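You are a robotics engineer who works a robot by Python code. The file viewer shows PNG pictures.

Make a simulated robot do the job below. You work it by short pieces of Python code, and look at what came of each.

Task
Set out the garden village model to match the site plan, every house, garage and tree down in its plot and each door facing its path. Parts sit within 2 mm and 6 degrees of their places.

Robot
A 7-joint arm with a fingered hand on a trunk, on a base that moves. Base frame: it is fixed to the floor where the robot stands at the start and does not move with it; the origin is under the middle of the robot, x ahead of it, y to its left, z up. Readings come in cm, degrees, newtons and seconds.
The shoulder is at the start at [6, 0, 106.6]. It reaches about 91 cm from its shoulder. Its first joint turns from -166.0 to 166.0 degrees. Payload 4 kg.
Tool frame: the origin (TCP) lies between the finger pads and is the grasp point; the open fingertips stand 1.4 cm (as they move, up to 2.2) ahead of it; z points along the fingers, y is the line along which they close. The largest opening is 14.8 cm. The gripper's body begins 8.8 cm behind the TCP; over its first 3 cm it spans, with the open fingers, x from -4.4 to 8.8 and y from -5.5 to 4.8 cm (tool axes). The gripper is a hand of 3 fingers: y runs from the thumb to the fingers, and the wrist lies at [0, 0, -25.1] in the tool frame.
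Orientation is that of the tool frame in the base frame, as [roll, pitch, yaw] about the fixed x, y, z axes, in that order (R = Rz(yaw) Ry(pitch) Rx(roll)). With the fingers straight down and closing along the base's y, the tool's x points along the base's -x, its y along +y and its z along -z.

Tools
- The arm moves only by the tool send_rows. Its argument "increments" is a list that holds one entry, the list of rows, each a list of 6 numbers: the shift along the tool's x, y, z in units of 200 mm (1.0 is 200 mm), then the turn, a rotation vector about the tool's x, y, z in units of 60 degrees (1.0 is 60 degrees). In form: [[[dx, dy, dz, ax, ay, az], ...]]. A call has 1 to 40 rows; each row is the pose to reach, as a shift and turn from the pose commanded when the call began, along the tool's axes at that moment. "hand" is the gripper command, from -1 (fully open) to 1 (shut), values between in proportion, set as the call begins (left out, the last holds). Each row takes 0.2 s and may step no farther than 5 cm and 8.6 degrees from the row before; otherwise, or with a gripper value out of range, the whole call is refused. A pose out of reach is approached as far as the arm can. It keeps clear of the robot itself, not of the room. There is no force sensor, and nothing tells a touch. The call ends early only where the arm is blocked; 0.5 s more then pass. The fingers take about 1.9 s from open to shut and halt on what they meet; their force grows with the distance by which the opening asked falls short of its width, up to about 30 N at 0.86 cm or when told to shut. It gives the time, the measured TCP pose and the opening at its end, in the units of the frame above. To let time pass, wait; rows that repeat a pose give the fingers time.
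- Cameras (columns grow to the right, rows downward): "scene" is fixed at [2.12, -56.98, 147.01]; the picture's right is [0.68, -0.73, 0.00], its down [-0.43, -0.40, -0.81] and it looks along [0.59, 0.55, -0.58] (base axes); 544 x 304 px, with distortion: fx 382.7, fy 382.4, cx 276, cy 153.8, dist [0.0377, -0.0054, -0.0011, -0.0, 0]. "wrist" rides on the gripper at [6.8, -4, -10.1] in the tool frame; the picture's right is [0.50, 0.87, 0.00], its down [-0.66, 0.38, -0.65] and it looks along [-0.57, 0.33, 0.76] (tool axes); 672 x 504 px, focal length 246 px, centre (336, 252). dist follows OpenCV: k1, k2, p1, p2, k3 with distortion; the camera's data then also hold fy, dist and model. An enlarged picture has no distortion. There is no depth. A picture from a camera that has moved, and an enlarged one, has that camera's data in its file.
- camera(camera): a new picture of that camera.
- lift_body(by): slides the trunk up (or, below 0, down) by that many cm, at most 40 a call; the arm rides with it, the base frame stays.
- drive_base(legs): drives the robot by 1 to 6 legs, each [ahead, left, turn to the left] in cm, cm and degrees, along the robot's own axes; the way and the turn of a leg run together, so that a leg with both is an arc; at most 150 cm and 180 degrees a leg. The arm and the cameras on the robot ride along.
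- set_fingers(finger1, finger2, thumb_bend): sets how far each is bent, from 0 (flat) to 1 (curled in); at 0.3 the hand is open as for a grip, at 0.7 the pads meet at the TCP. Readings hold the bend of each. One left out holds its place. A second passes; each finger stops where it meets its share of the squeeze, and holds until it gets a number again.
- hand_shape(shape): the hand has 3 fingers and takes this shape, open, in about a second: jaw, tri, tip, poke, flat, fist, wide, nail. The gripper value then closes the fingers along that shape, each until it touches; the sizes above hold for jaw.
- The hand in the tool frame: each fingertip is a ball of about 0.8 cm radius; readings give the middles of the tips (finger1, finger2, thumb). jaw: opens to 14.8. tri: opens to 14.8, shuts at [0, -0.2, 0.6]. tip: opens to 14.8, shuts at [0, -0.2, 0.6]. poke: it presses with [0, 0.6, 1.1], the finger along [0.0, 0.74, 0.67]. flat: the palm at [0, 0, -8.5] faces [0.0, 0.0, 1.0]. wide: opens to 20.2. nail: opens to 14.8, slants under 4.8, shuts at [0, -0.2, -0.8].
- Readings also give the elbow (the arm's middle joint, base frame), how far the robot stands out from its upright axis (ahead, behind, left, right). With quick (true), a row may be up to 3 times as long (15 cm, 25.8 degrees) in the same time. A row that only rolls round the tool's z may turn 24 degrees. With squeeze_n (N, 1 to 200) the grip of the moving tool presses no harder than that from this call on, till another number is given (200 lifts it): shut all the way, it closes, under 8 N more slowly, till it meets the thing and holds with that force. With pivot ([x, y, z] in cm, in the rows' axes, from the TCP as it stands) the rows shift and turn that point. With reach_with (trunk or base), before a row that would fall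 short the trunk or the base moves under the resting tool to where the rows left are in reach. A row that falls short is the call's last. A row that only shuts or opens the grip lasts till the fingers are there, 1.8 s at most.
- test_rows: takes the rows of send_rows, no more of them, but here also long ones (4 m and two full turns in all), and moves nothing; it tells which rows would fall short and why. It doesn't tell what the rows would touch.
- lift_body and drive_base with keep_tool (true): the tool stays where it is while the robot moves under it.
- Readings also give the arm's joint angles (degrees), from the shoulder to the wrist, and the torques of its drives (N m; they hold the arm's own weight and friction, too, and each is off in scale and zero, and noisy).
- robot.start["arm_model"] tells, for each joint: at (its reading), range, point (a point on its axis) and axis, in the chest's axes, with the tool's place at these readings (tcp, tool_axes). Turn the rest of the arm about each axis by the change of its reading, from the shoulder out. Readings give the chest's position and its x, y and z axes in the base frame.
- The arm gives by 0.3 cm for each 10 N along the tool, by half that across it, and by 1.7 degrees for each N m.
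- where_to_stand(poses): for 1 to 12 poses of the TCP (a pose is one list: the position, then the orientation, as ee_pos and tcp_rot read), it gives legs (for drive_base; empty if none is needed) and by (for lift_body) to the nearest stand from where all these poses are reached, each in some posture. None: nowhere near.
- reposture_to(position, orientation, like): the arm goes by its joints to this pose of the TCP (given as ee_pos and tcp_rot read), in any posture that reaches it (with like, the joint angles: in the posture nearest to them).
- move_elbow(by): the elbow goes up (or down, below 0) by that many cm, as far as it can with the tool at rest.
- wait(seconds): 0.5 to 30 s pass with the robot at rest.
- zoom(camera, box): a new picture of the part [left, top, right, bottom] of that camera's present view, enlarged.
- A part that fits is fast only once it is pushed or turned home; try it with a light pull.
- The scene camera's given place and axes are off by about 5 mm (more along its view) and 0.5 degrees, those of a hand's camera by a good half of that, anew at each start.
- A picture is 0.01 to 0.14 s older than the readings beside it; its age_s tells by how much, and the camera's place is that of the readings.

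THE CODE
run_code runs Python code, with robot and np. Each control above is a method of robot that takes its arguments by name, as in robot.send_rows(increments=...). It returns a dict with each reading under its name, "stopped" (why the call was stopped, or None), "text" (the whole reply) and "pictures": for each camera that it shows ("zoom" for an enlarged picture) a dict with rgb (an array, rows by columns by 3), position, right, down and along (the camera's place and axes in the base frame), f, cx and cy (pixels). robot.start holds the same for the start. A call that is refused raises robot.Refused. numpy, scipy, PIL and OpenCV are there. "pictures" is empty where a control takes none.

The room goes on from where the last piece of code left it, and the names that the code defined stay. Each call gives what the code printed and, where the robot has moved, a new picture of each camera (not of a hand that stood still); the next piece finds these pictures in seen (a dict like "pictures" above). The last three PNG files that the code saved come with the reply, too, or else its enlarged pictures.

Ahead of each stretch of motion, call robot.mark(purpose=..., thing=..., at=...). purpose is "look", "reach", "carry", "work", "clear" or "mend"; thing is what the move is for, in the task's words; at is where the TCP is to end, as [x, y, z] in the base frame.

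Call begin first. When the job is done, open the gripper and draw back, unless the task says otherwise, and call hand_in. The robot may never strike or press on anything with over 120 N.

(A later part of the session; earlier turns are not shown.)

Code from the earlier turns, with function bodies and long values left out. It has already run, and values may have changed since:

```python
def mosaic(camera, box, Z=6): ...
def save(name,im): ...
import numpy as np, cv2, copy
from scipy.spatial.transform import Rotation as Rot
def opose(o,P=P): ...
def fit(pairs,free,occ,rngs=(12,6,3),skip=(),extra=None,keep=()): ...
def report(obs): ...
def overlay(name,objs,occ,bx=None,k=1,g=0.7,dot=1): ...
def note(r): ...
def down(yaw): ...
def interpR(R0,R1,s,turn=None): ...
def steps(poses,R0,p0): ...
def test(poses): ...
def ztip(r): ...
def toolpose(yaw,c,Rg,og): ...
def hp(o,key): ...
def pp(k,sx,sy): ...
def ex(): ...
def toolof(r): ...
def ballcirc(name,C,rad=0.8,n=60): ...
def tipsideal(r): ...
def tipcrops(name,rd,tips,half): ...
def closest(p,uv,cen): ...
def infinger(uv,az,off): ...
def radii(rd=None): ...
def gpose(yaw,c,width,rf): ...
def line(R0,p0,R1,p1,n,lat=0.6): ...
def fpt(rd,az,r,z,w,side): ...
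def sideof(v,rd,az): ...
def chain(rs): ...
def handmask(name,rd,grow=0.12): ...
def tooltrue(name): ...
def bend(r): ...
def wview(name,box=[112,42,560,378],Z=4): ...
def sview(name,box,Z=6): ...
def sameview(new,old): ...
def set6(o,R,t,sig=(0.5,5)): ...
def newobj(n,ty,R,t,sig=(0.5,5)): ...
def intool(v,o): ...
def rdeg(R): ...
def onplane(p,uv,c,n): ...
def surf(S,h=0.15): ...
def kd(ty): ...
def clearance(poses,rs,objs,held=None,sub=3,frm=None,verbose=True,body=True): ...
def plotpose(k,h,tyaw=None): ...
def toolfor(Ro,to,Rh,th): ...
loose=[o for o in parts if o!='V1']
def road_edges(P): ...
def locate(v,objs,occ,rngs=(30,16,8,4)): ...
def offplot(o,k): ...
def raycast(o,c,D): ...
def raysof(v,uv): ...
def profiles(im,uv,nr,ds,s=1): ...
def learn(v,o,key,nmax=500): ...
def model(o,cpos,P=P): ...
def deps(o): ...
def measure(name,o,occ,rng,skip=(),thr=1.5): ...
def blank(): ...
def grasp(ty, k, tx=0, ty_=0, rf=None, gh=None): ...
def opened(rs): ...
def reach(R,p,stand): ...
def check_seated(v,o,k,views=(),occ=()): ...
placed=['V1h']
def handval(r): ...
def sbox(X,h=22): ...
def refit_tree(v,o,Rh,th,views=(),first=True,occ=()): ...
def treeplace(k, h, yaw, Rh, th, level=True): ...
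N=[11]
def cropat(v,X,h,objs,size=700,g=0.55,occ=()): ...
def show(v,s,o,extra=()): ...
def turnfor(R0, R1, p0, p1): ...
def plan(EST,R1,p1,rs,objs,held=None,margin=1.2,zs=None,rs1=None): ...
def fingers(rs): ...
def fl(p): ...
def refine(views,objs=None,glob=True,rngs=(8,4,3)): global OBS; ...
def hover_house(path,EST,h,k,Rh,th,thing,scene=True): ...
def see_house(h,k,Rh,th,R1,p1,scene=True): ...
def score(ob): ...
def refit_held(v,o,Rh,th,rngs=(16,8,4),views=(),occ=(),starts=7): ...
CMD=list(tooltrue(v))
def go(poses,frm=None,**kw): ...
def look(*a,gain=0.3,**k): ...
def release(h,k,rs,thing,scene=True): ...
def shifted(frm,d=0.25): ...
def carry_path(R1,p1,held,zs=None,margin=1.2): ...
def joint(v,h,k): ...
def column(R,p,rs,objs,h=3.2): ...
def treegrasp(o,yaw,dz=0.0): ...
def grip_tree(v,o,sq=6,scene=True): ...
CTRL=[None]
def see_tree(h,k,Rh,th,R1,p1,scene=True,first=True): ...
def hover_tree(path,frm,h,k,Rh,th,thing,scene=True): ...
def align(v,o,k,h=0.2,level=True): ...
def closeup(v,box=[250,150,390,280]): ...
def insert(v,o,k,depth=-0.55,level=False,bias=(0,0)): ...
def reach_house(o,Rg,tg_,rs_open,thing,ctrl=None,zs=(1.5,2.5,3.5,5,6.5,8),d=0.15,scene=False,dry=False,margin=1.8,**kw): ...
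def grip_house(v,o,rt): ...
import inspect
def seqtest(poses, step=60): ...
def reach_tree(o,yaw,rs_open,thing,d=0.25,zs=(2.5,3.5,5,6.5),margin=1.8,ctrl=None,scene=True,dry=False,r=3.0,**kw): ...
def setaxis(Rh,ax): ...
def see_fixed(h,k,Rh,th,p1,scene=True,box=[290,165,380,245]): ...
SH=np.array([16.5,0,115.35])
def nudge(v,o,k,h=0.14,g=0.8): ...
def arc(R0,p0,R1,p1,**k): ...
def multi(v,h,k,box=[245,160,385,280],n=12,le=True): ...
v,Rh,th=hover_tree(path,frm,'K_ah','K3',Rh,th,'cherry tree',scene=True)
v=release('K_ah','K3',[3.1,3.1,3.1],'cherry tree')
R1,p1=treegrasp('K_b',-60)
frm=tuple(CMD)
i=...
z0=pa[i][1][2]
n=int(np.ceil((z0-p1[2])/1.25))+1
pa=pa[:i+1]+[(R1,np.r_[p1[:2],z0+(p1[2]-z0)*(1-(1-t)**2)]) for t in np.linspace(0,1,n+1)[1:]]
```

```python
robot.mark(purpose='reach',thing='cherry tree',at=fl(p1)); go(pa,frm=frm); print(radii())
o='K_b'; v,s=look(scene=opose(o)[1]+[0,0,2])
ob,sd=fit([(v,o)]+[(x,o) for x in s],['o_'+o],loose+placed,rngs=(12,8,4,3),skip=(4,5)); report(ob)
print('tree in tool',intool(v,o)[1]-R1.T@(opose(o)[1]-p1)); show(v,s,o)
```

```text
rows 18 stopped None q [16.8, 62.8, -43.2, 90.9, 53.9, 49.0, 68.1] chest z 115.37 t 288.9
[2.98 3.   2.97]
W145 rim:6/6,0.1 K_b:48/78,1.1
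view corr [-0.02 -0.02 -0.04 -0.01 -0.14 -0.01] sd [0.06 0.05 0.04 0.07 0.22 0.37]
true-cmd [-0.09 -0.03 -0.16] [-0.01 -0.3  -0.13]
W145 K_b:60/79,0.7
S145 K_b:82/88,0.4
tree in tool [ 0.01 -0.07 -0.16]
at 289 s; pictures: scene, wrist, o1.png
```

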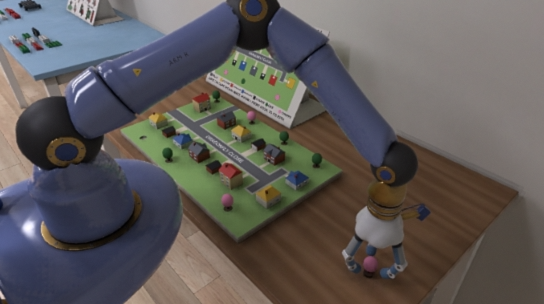

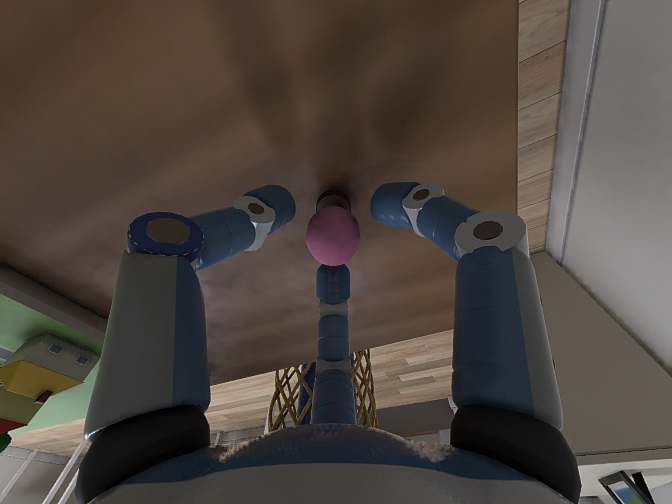

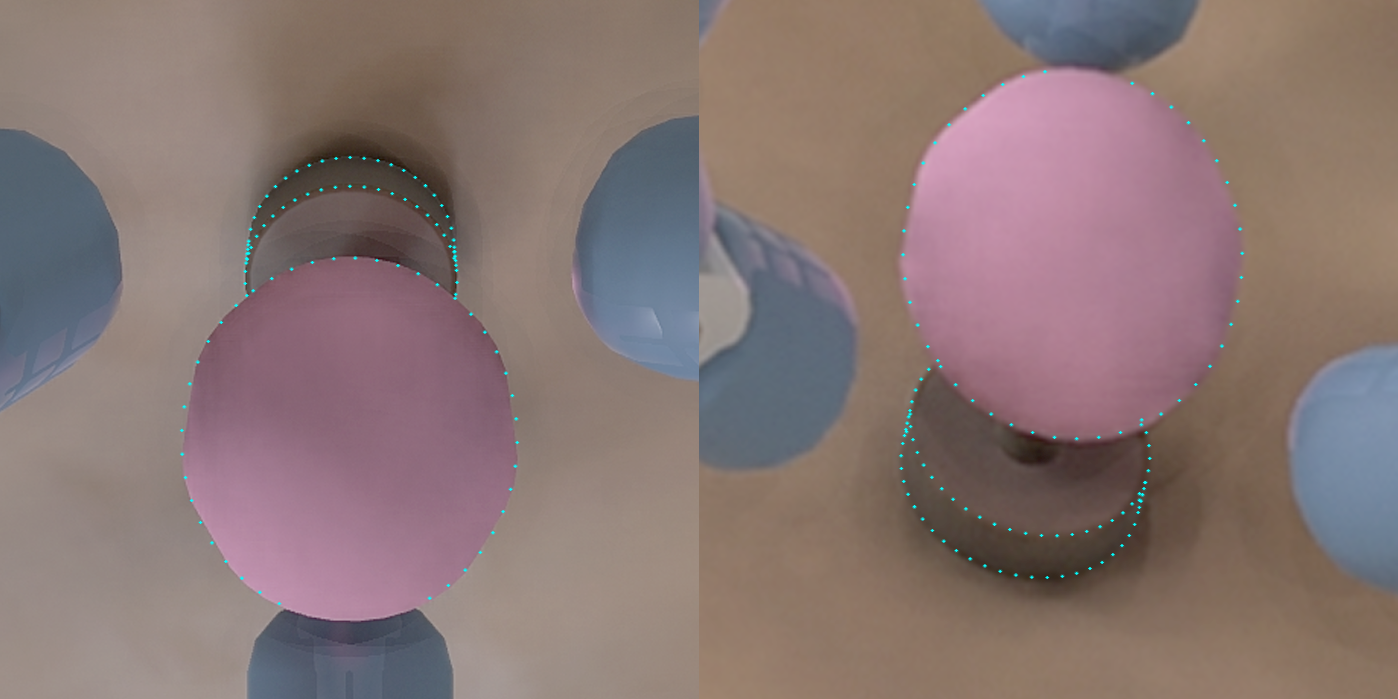

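```python
w,Rh,th=grip_tree(v,'K_b')
R1,p1=treeplace('K2',0.45,-12,Rh,th); CTRL[0]=None; path,frm=carry_path(R1,p1,('cherry',Rh,th),margin=1.5); print(steps(path,*frm), rdeg(R1@down(-12).T))
for R,p in path: print(p,round(reach(R,p,SH),1))
c=clearance(path,radii(),loose+placed,held=('cherry',Rh,th),frm=frm); print(test(path))
```

```text
289.6 [2.49 2.39 2.24]
W146 K_bh:83/101,0.5
S146 K_bh:104/105,0.4
in hand [0.02 0.06 3.69] axis [ 0.24 -0.24] sd [0.01 0.   0.01 0.01 0.14 0.18]
plan: worst 0.28 dz 7.5 lead 0.45 tail 0.35 rows 26 turn 48 j7~118 [4.3 2.7] {'table*': (0.39, 0), 'board*': (0.9, 25)} reach 49.7
(np.float64(4.26952263479409), np.float64(2.6858565507441026)) [ 0.18 -0.28 -0.  ]
[ 52.3  -36.56  84.47] 51.5
[ 52.3  -36.56  85.89] 51.3
[ 52.3  -36.56  87.82] 51.2
[ 52.26 -36.1   89.94] 50.8
[ 52.13 -34.28  91.9 ] 49.4
[ 51.89 -31.08  93.36] 47.2
[ 51.58 -26.87  93.97] 44.3
[ 51.27 -22.61  93.97] 41.6
[ 50.95 -18.35  93.97] 39.2
[ 50.64 -14.1   93.97] 37.1
[50.32 -9.84 93.97] 35.4
[50.01 -5.58 93.97] 34.1
[49.7  -1.32 93.97] 33.3
[49.38  2.93 93.97] 33.1
[49.07  7.19 93.97] 33.5
[48.75 11.45 93.97] 34.3
[48.44 15.71 93.97] 35.7
[48.12 19.96 93.97] 37.5
[47.81 24.22 93.97] 39.6
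[47.49 28.48 93.97] 42.1
[47.18 32.74 93.91] 44.9
[46.91 36.39 92.87] 47.4
[46.74 38.67 91.  ] 49.0
[46.68 39.57 88.89] 49.6
[46.67 39.59 87.18] 49.7
[46.67 39.59 86.47] 49.8
[46.67 39.59 86.15] 49.8
[46.67 39.59 86.02] 49.8
clear {'table*': (0.3, 0), 'board*': (0.45, 27)}
every row is in reach
fingertips at the last pose, as now bent (base frame): [[48.0, 38.2, 85.5], [44.3, 39.0, 85.5], [46.8, 41.6, 85.5]]
at 290 s; pictures: scene, wrist, o1.png
```

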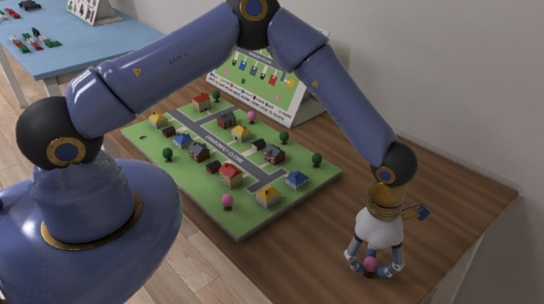

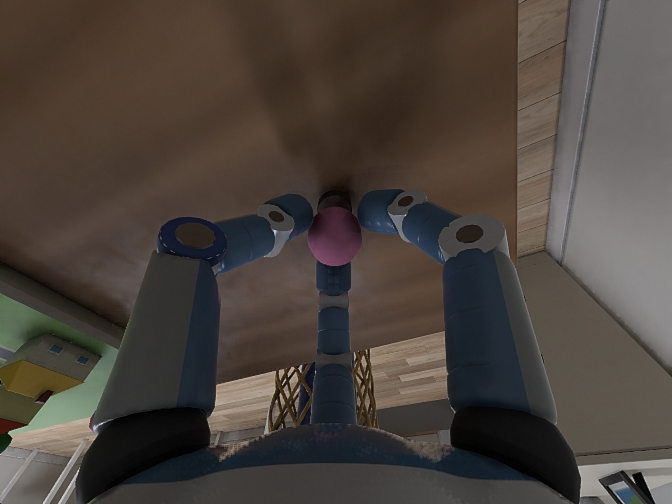

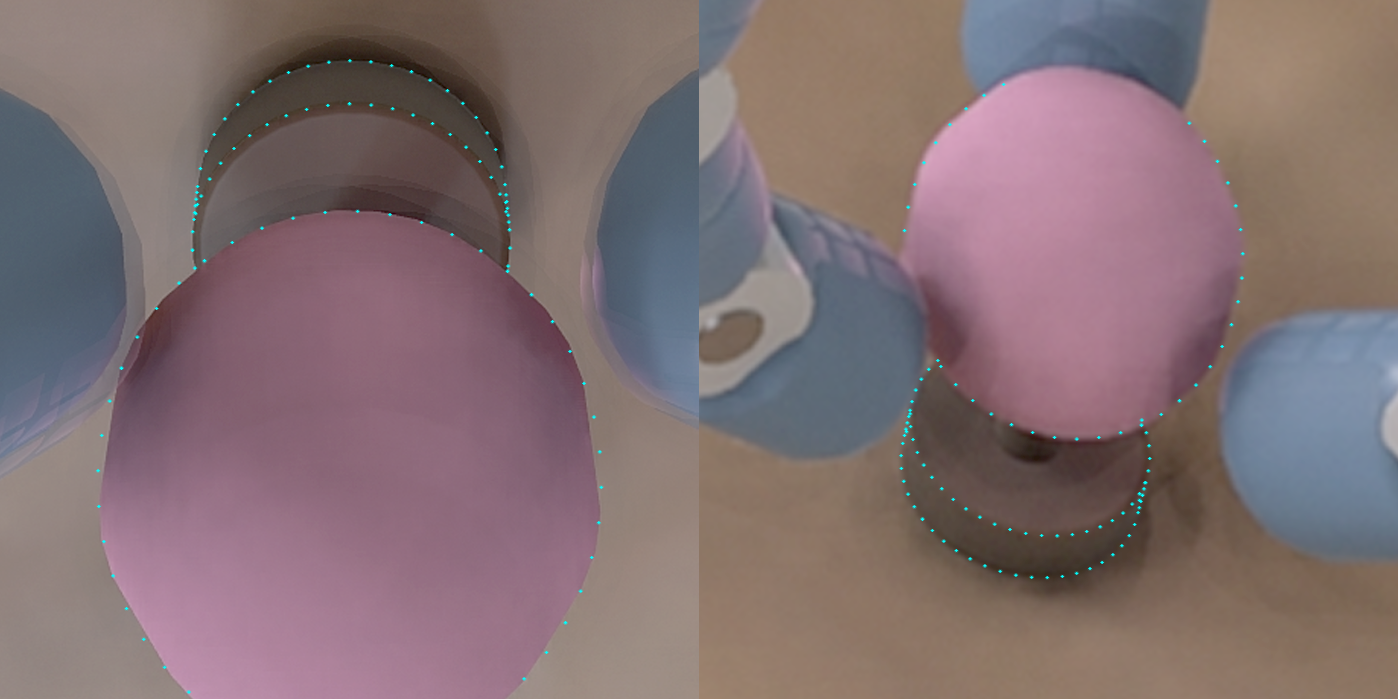

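```python
r=note(robot.wait(seconds=0.8)); print(radii(), r['shape'])
N[0]+=1; w='W%d'%N[0]; wview(w,[280,170,392,272],Z=6); sameview(w,v); handmask(w,r,0.0)
s=('S%d'%N[0],); sview(s[0],sbox(opose('K_b')[1]+[0,0,2])); handmask(s[0],r,0.0)
Rh,th,oh=refit_tree(w,'K_bh',Rh,th,views=s); show(w,s,'K_bh')
```

```text
[2.13 1.97 1.65] jaw
W147 K_bh:71/88,0.4
S147 K_bh:79/87,0.5
in hand [0.02 0.17 3.63] axis [1.49 0.46] sd [0.01 0.   0.01 0.01 0.17 0.2 ]
at 291 s; pictures: scene, wrist, o1.png
```

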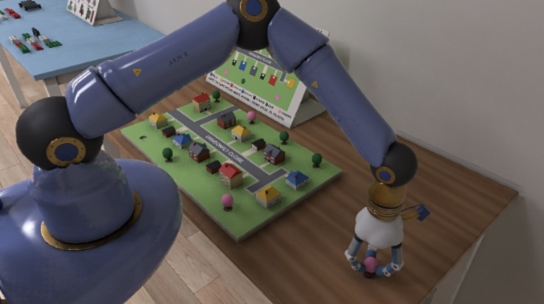

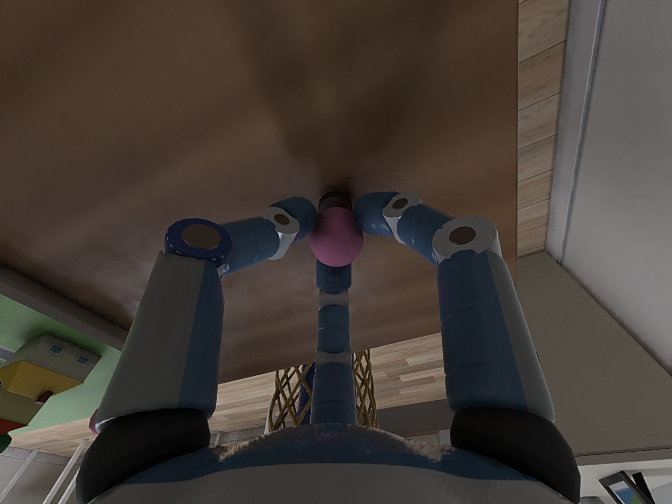

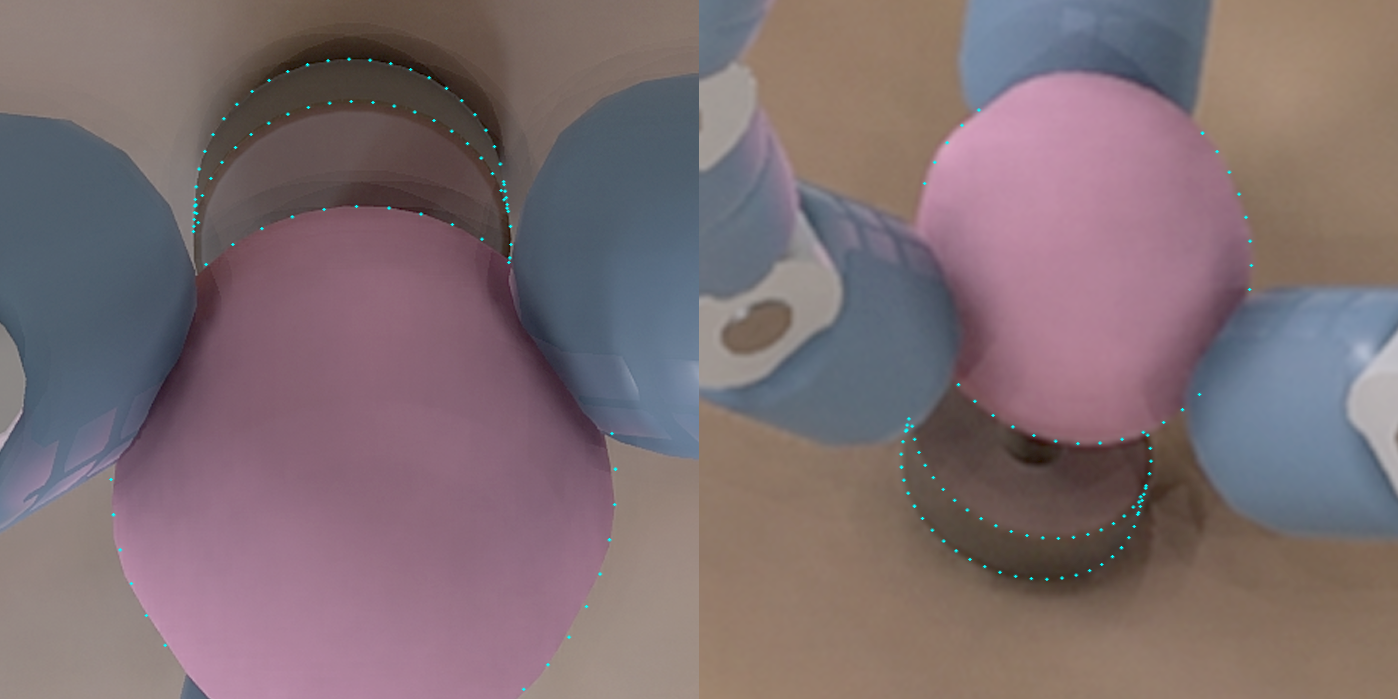

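```python
R1,p1=treeplace('K2',0.45,-12,Rh,th); CTRL[0]=None; path,frm=carry_path(R1,p1,('cherry',Rh,th),margin=1.5); print(steps(path,*frm))
c=clearance(path,radii(),loose+placed,held=('cherry',Rh,th),frm=frm); assert set(c)<= {'table*','board*','table','board'} or min(c[k][0] for k in c if not k.startswith(('table','board')))>1.0
v,Rh,th=hover_tree(path,frm,'K_bh','K2',Rh,th,'cherry tree',scene=True)
```

```text
plan: worst 0.28 dz 7.5 lead 0.45 tail 0.35 rows 26 turn 48 j7~119 [4.3 2.7] {'table*': (0.42, 0), 'board*': (0.9, 25)} reach 49.9
(np.float64(4.273053853973984), np.float64(2.6834405349953294))
clear {'table*': (0.33, 0), 'board*': (0.45, 27)}
rows 28 stopped None q [-80.5, 56.4, -38.6, 95.1, 45.1, 45.0, 123.2] chest z 115.4 t 296.4
[1.95 1.97 1.8 ]
W148 pl_K2:12/12,0.1 rim:21/21,0.1 pl_road:19/20,0.3
view corr [-0.06 -0.09  0.03  0.02 -0.14  0.  ] sd [0.03 0.02 0.01 0.05 0.09 0.03]
true-cmd [-0.16 -0.07 -0.04] [0.23 0.2  0.14]
tool err [-0.16 -0.07 -0.04] [0.23 0.2  0.14]
W148 K_bh:66/74,0.4
S148 K_bh:91/101,0.3
in hand [0.1  0.19 3.64] axis [-0.4 -0.7] sd [0.01 0.01 0.01 0.01 0.27 0.32]
off [-0.1  -0.1   0.39] tilt [-1.78 -0.85]
at 296 s; pictures: scene, wrist, o1.png
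```

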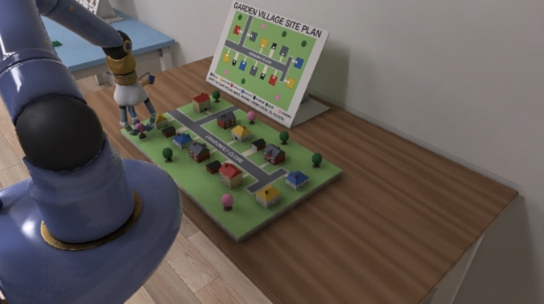

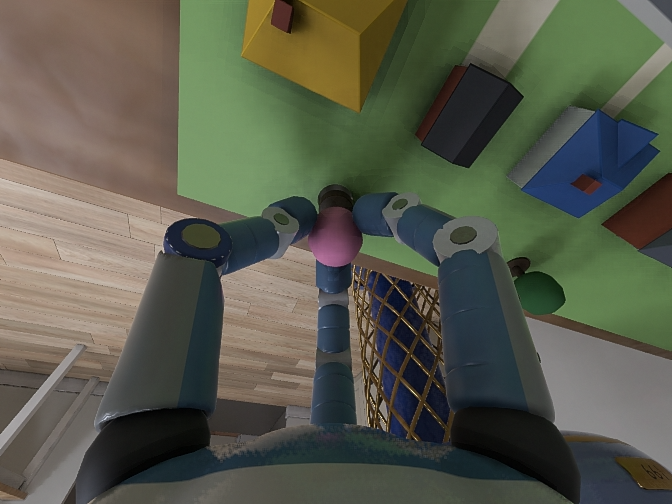

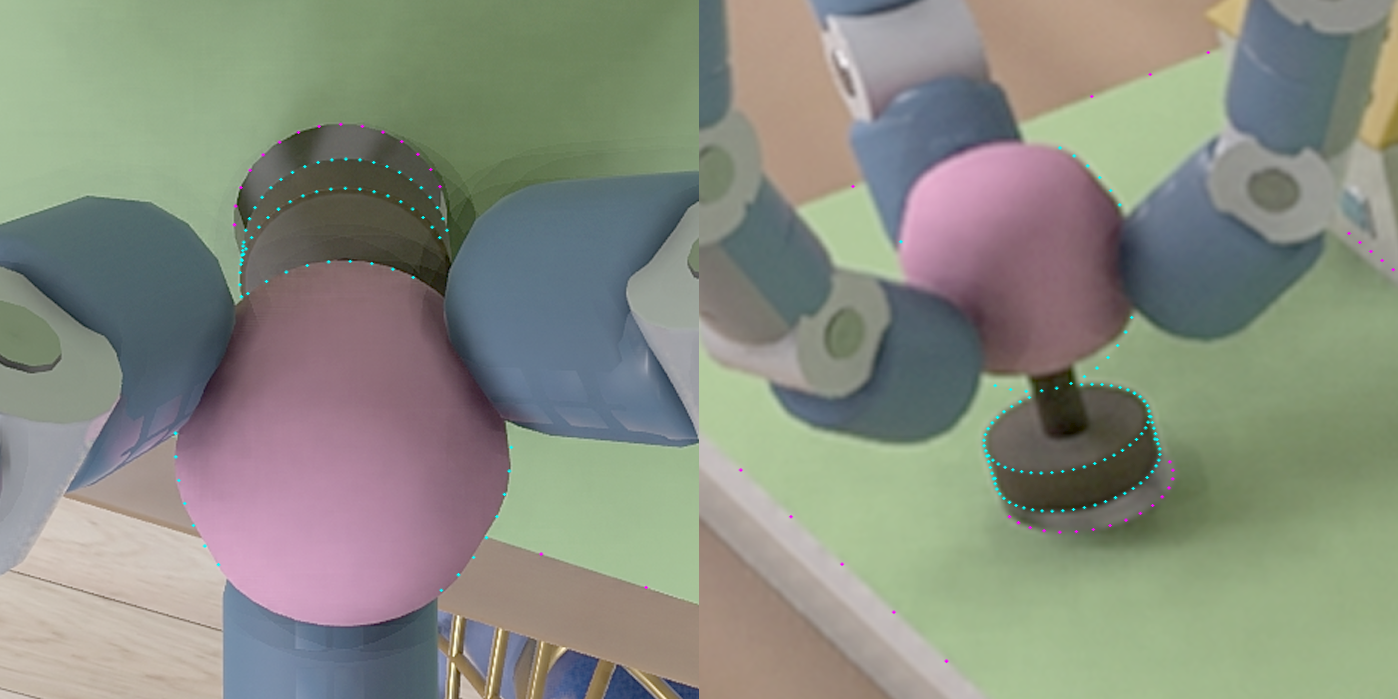

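```python
EST=tooltrue(v); Rh,th=intool(v,'K_bh'); R1=Rot.from_rotvec(np.cross(EST[0]@Rh[:,2],[0,0,1])).as_matrix()@EST[0]
t0=opose('K_bh')[1]; tp=plotpose('K2',0.2)[1]; tp=t0+(tp-t0)*[0.7,0.7,1]; path=[]
for s_,z in ((0.45,0.0),(0.92,0.3),(1,1)):
    R=interpR(EST[0],R1,s_); path.append((R,t0+(tp-t0)*[s_,s_,z]-R@th))
go(path,frm=EST); p1=path[-1][1]
v=see_fixed('K_bh','K2',Rh,th,p1)
```

```text
rows 3 stopped None q [-78.9, 55.9, -37.4, 95.3, 46.2, 44.9, 121.3] chest z 115.4 t 297.4
W149 pl_K2:6/8,0.1 rim:19/19,0.1 pl_road:14/16,0.3
view corr [-0.04 -0.03 -0.03  0.14 -0.01 -0.06] sd [0.03 0.02 0.01 0.06 0.11 0.04]
true-cmd [-0.2  -0.06  0.1 ] [ 0.16 -0.09  0.07]
tool err [-0.09 -0.01  0.13]
off [-0.1  -0.04  0.33]
at 297 s; pictures: scene, wrist, o1.png
```

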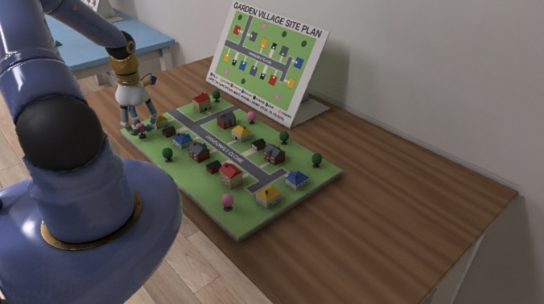

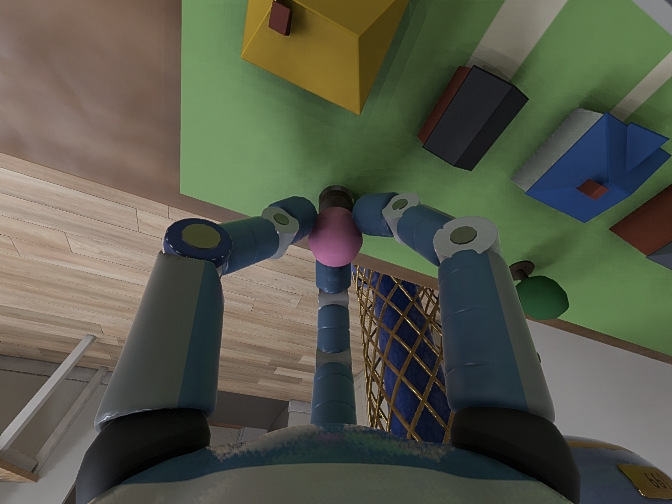

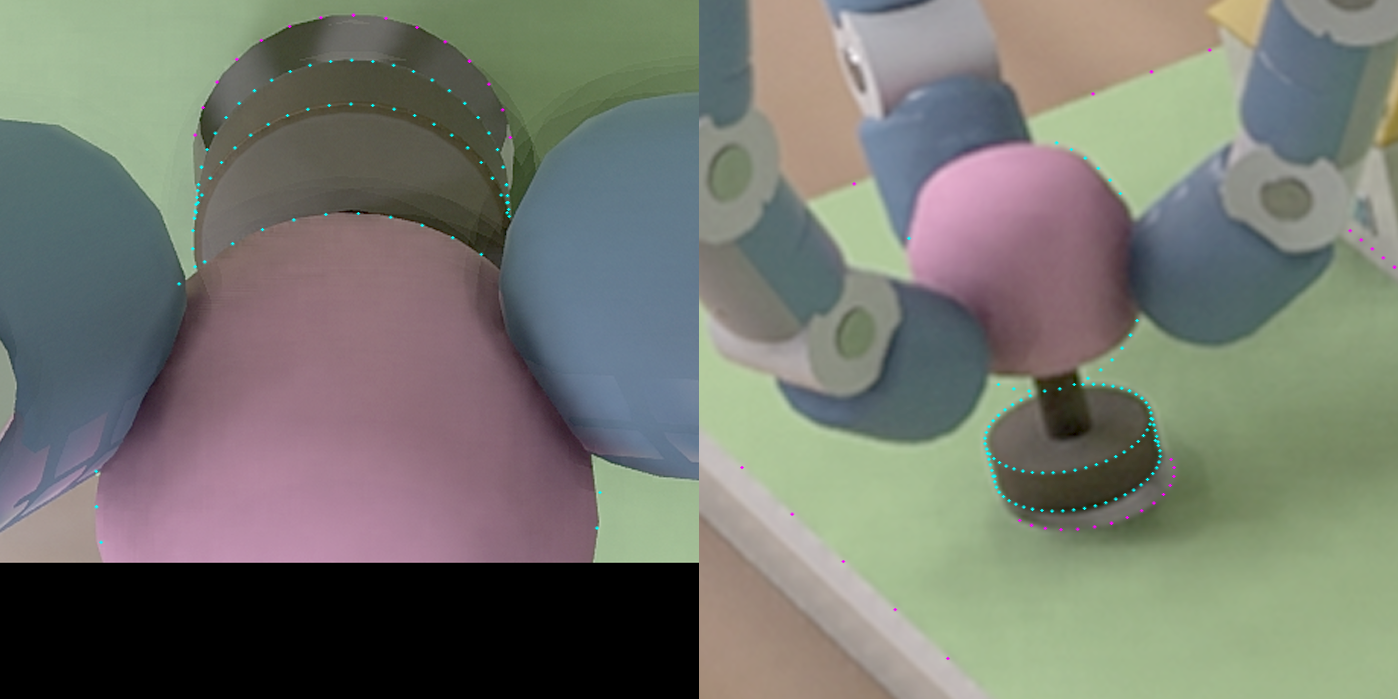

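```python
R1,p1=nudge(v,'K_bh','K2',0.12,g=0.65)
v=see_fixed('K_bh','K2',Rh,th,p1)
```

```text
rows 2 stopped None q [-78.8, 56.1, -37.2, 95.2, 46.3, 44.8, 121.2] chest z 115.4 t 298.0
W151 rim:18/18,0.2 pl_road:15/16,0.2
view corr [-0.02  0.08 -0.06  0.07 -0.05 -0.11] sd [0.04 0.02 0.01 0.05 0.12 0.05]
true-cmd [-0.21 -0.03  0.07] [ 0.13 -0.04  0.05]
tool err [-0.07  0.01  0.  ]
off [-0.11 -0.01  0.12]
at 298 s; pictures: scene, wrist, o1.png
```

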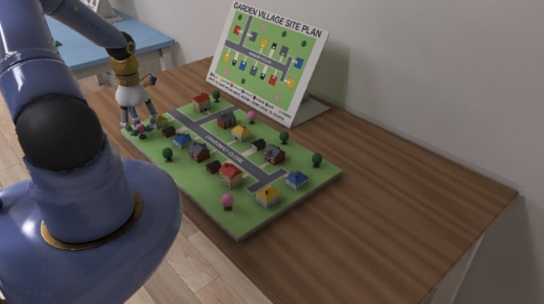

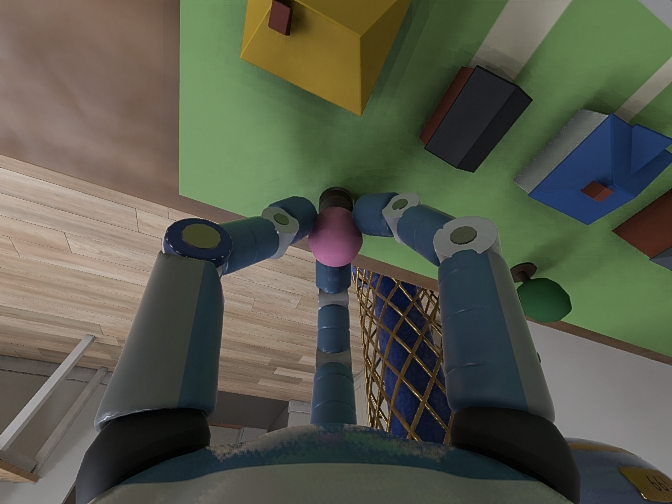

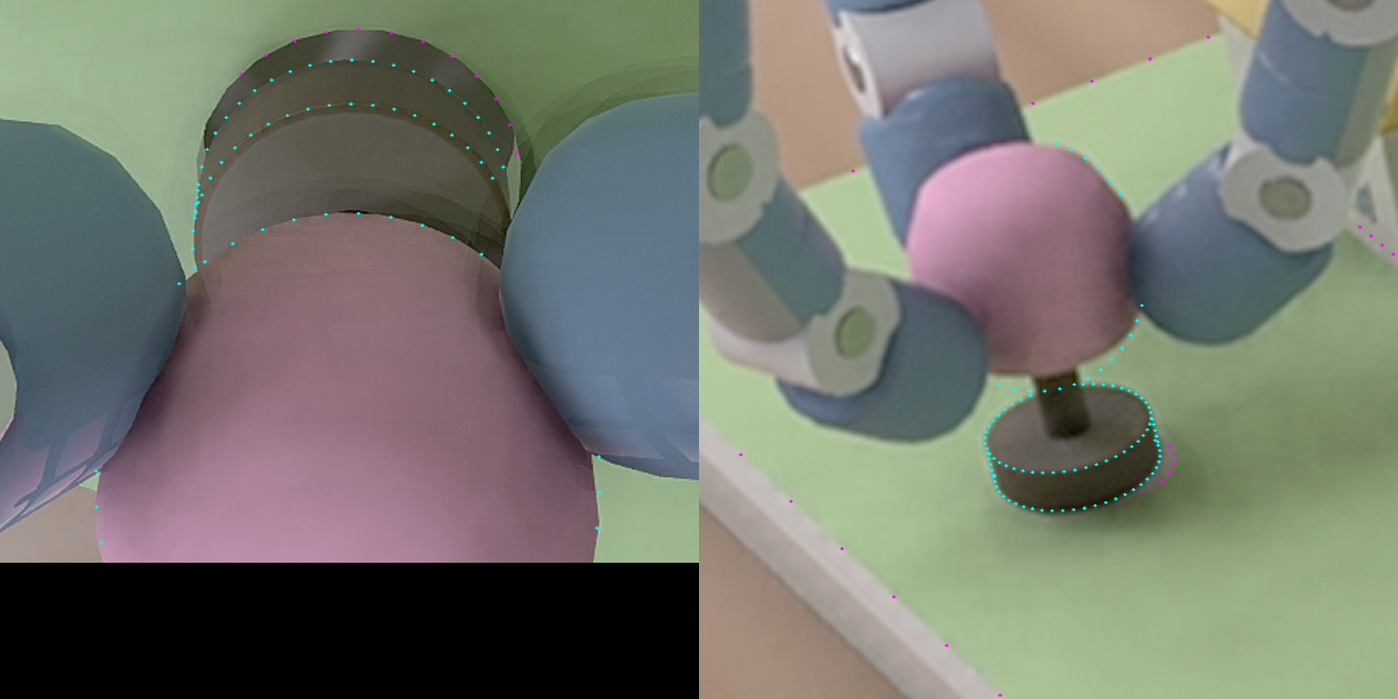

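```python
R1,p1=nudge(v,'K_bh','K2',0.09,g=0.85)
v=see_fixed('K_bh','K2',Rh,th,p1)
```

```text
rows 2 stopped None q [-78.6, 56.1, -37.2, 95.2, 46.3, 44.8, 121.1] chest z 115.4 t 298.7
W153 rim:19/19,0.1 pl_road:13/17,0.3
view corr [-0.1  -0.03  0.02  0.07  0.01  0.04] sd [0.04 0.02 0.01 0.06 0.11 0.05]
true-cmd [-0.11 -0.11  0.11] [ 0.07 -0.07  0.05]
tool err [ 0.04 -0.09  0.06]
off [ 0.04 -0.09  0.15]
at 299 s; pictures: scene, wrist, o1.png
```

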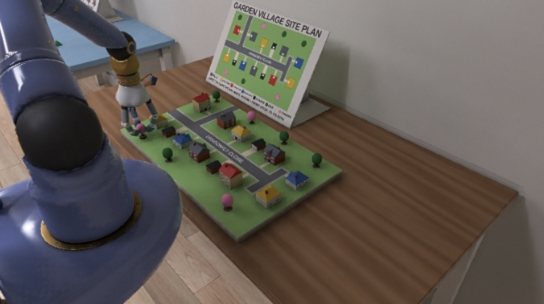

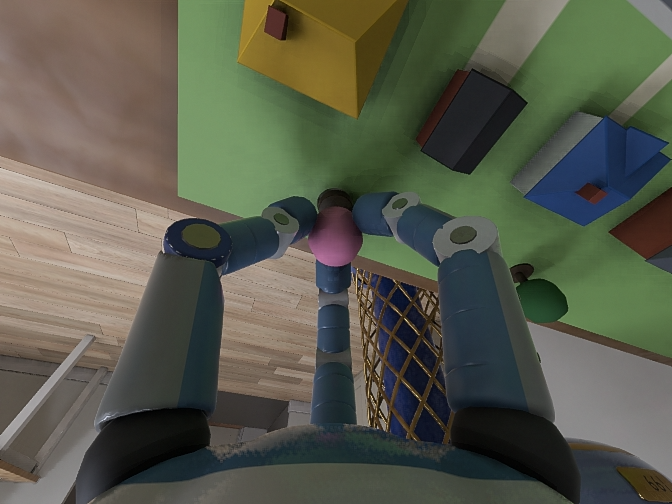

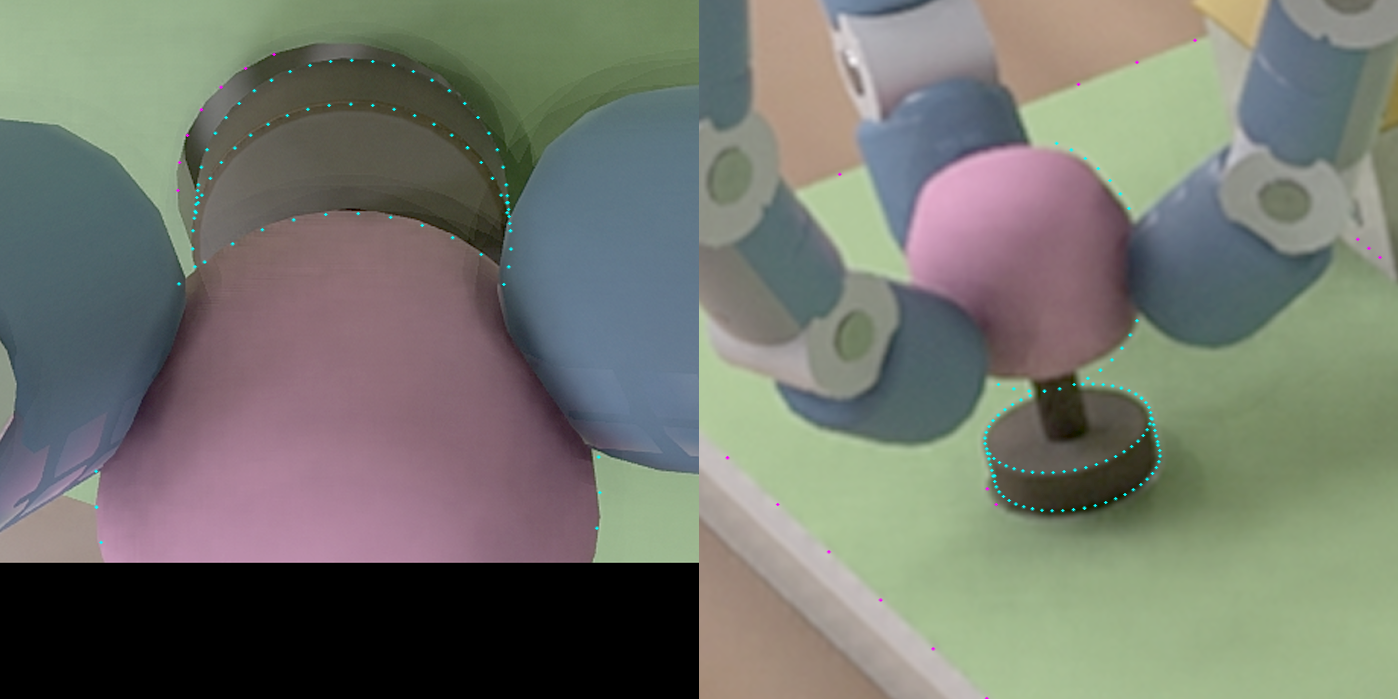

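```python
R1,p1=nudge(v,'K_bh','K2',0.01,g=0.9)
v=see_fixed('K_bh','K2',Rh,th,p1)
```

```text
rows 2 stopped None q [-78.6, 56.4, -37.1, 95.0, 46.4, 44.6, 121.2] chest z 115.4 t 299.4
W155 rim:17/17,0.2 pl_road:15/16,0.4
view corr [-0.05 -0.08  0.12  0.01 -0.   -0.04] sd [0.04 0.02 0.01 0.06 0.11 0.05]
true-cmd [-0.11 -0.07  0.  ] [ 0.05 -0.02  0.04]
tool err [-0.03  0.01 -0.07]
off [-0.03  0.   -0.06]
at 299 s; pictures: scene, wrist, o1.png
```

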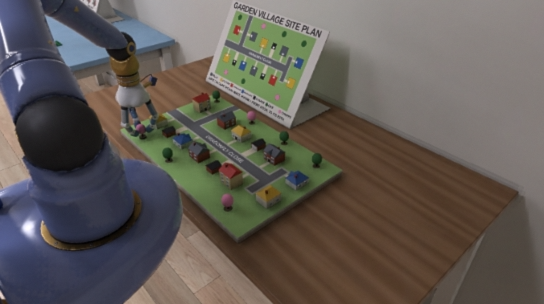

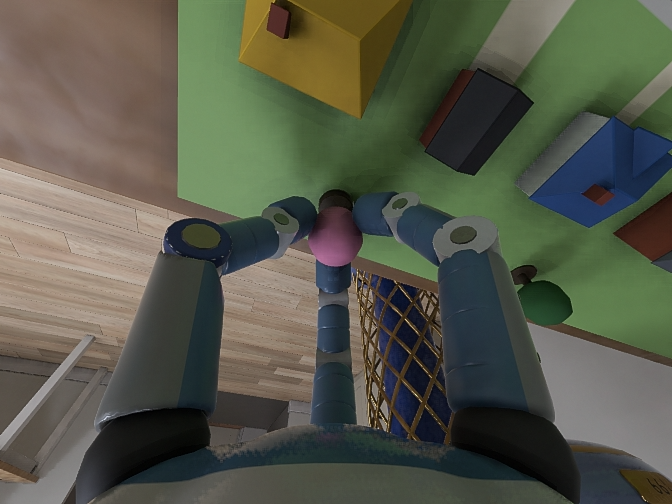

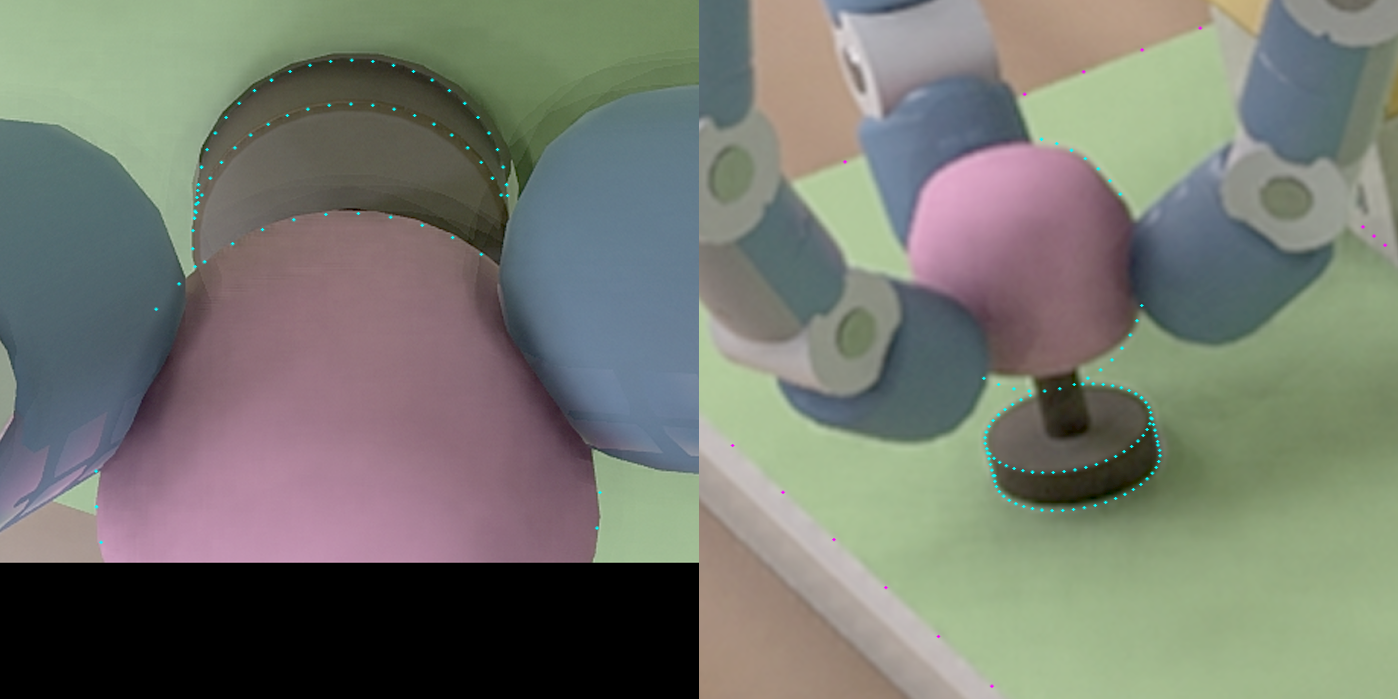

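```python
EST=tooltrue(v); p1=EST[1]+[0.0,0,-0.5]
go([(EST[0],EST[1]+(p1-EST[1])*f) for f in (0.35,0.8,1)],frm=EST)
v=see_fixed('K_bh','K2',Rh,th,p1)
```

```text
rows 3 stopped None q [-78.4, 56.9, -36.7, 94.8, 46.7, 44.3, 121.1] chest z 115.4 t 300.2
W157 rim:15/15,0.2 pl_road:11/12,0.3
view corr [-0.14  0.09 -0.02  0.03 -0.09 -0.04] sd [0.04 0.02 0.01 0.07 0.13 0.06]
true-cmd [-0.09  0.    0.03] [ 0.   -0.    0.05]
tool err [-0.02  0.05  0.03]
off [-0.05  0.05 -0.53]
at 300 s; pictures: scene, wrist, o1.png
```

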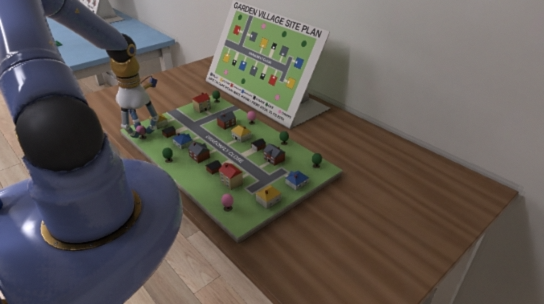

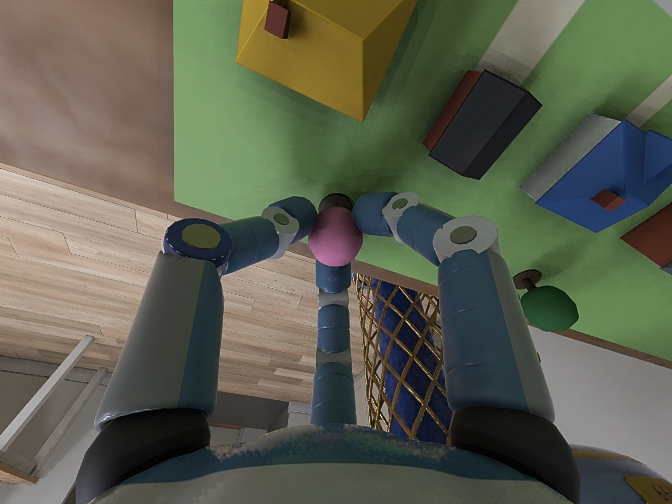

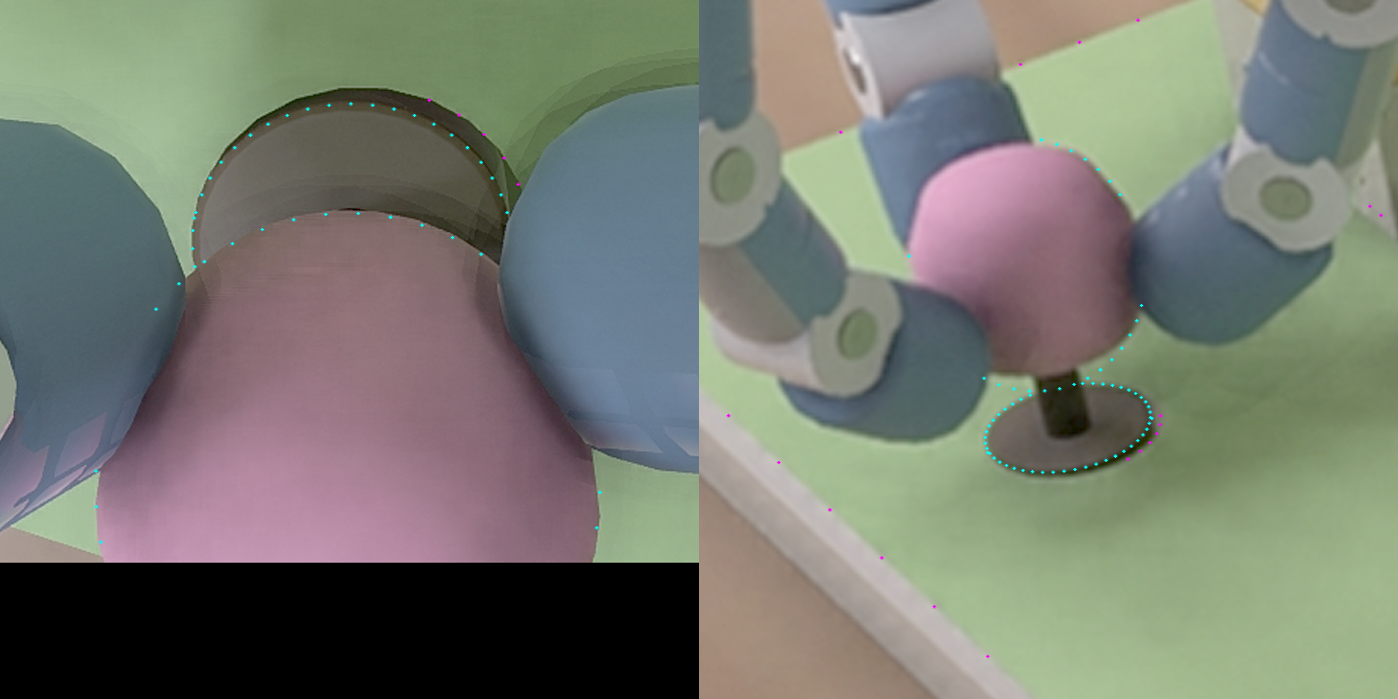

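```python
v=release('K_bh','K2',[3.2,3.2,3.2],'cherry tree'); print(radii(),column(*CMD,radii(),placed,h=5))
R0,p0=tuple(CMD); pe=np.array([41.0,37.0,104.0])
a=[(R0,p0+[0,0,z]) for z in (0.8,2.6,4.8,6.5)]; b=[(R0,a[-1][1]+(pe-a[-1][1])*[t**1.5,t**1.5,t]) for t in (0.15,0.38,0.62,0.82,0.95,1)]
c=clearance(a,radii(),placed,frm=(R0,p0)); c2=clearance(b,[8.2,8.2,8.2],placed,frm=a[-1]); t=test(a+b); print(steps(a+b,R0,p0),t)
assert 'every row' in t and min(x[0] for x in c.values())>0.3 and not c2
robot.mark(purpose='clear',thing='cherry tree',at=fl(pe)); go(a,frm=(R0,p0)); go(b,frm=a[-1],hand=-1,squeeze_n=200); print(radii())
```

```text
fingers [3.11 2.96 3.15] [0.59 0.63 0.59] t 301.5
W159 rim:16/16,0.1 pl_road:10/12,0.2
view corr [-0.13  0.08 -0.01  0.04 -0.1  -0.04] sd [0.04 0.02 0.01 0.07 0.12 0.07]
true-cmd [-0.06  0.01 -0.  ] [ 0.03 -0.03  0.02]
[3.11 2.96 3.15] {'K_bh': 0.77, 'G3h': 1.57}
clear {'K_bh': (0.81, 0), 'G3h': (1.74, 0), 'board': (1.99, 0)}
clear {}
(np.float64(3.401706485642438), np.float64(1.2469870962734237e-14)) every row is in reach
fingertips at the last pose, as now bent (base frame): [[43.4, 34.9, 103.4], [38.2, 36.0, 103.4], [41.7, 40.0, 103.4]]
rows 4 stopped None q [-81.1, 50.1, -41.1, 95.1, 41.5, 50.5, 124.6] chest z 115.4 t 302.8
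rows 6 stopped None q [-96.3, 32.0, -52.9, 104.2, 30.3, 58.5, 133.1] chest z 115.43 t 304.3
[8.25 8.17 8.17]
at 304 s; pictures: scene, wrist, o1.png
```

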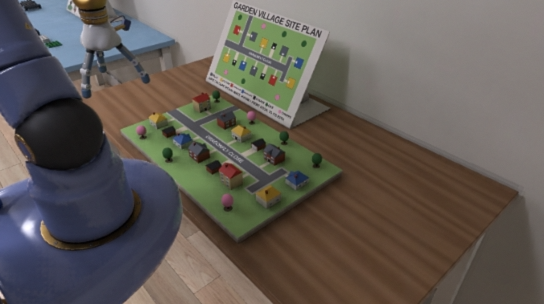

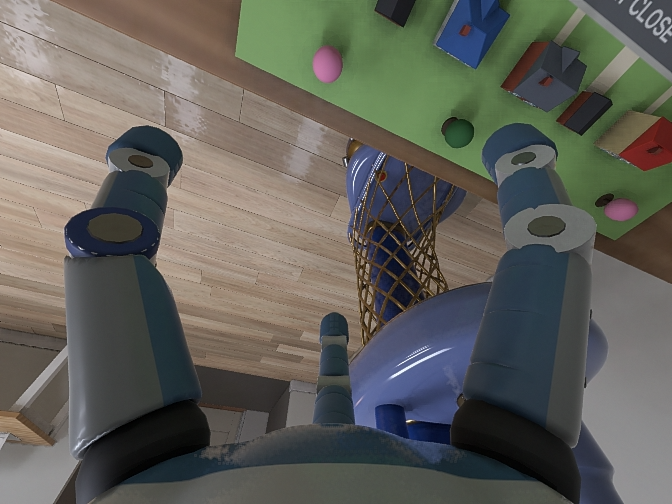

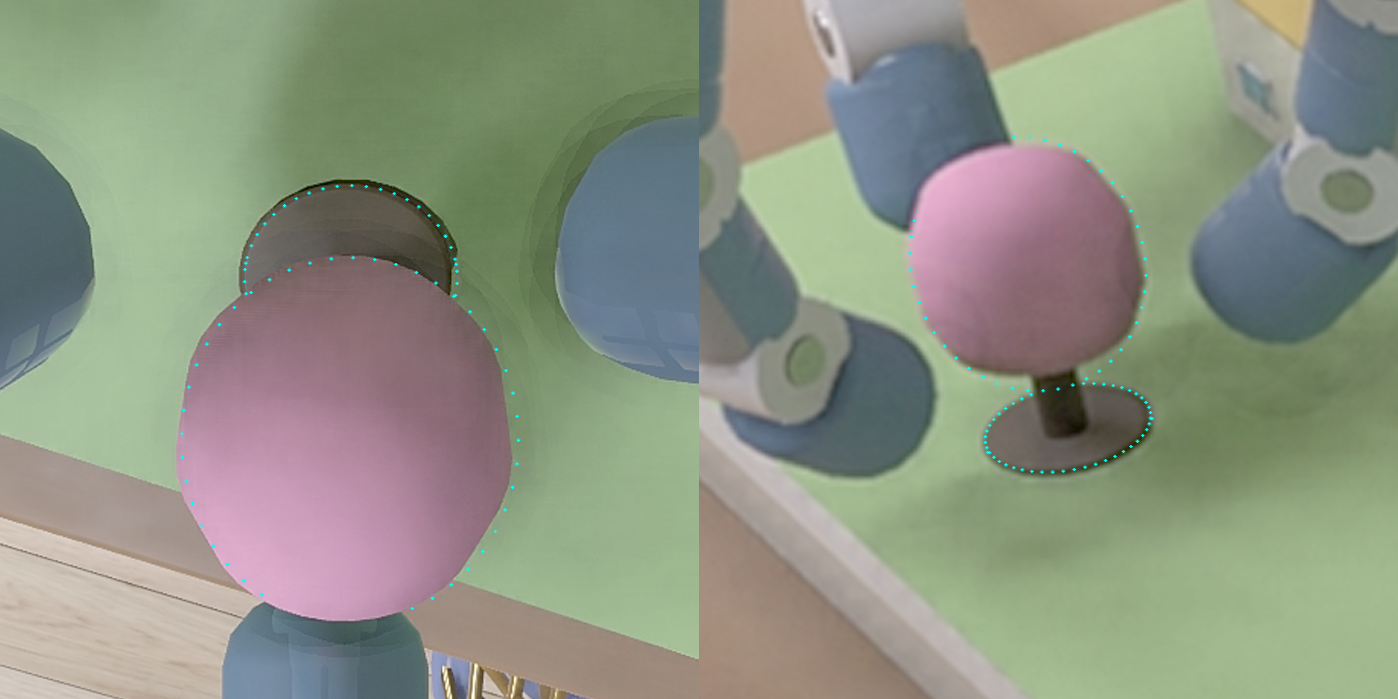

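```python
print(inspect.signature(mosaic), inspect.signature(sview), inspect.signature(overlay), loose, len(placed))
def tile(box,nx,ny):
    x0,y0,x1,y1=box; w=(x1-x0)/nx; h=(y1-y0)/ny; rows=[]
    for j in range(ny):
        rows.append(np.concatenate([robot.zoom(camera='scene',box=[x0+i*w,y0+j*h,x0+(i+1)*w,y0+(j+1)*h])['pictures']['zoom']['rgb'] for i in range(nx)],1))
    return np.concatenate(rows,0)
im=tile([110,82,365,224.5],3,3); print(im.shape); save('o1.png',np.clip((im/255.)**0.8*270,0,255).astype(np.uint8))
im2=tile([185,0,355,142.5],2,3); save('o2.png',im2)
```

```text
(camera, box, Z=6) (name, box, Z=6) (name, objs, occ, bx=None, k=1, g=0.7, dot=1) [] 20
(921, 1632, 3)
at 304 s; pictures: o1.png, o2.png
```

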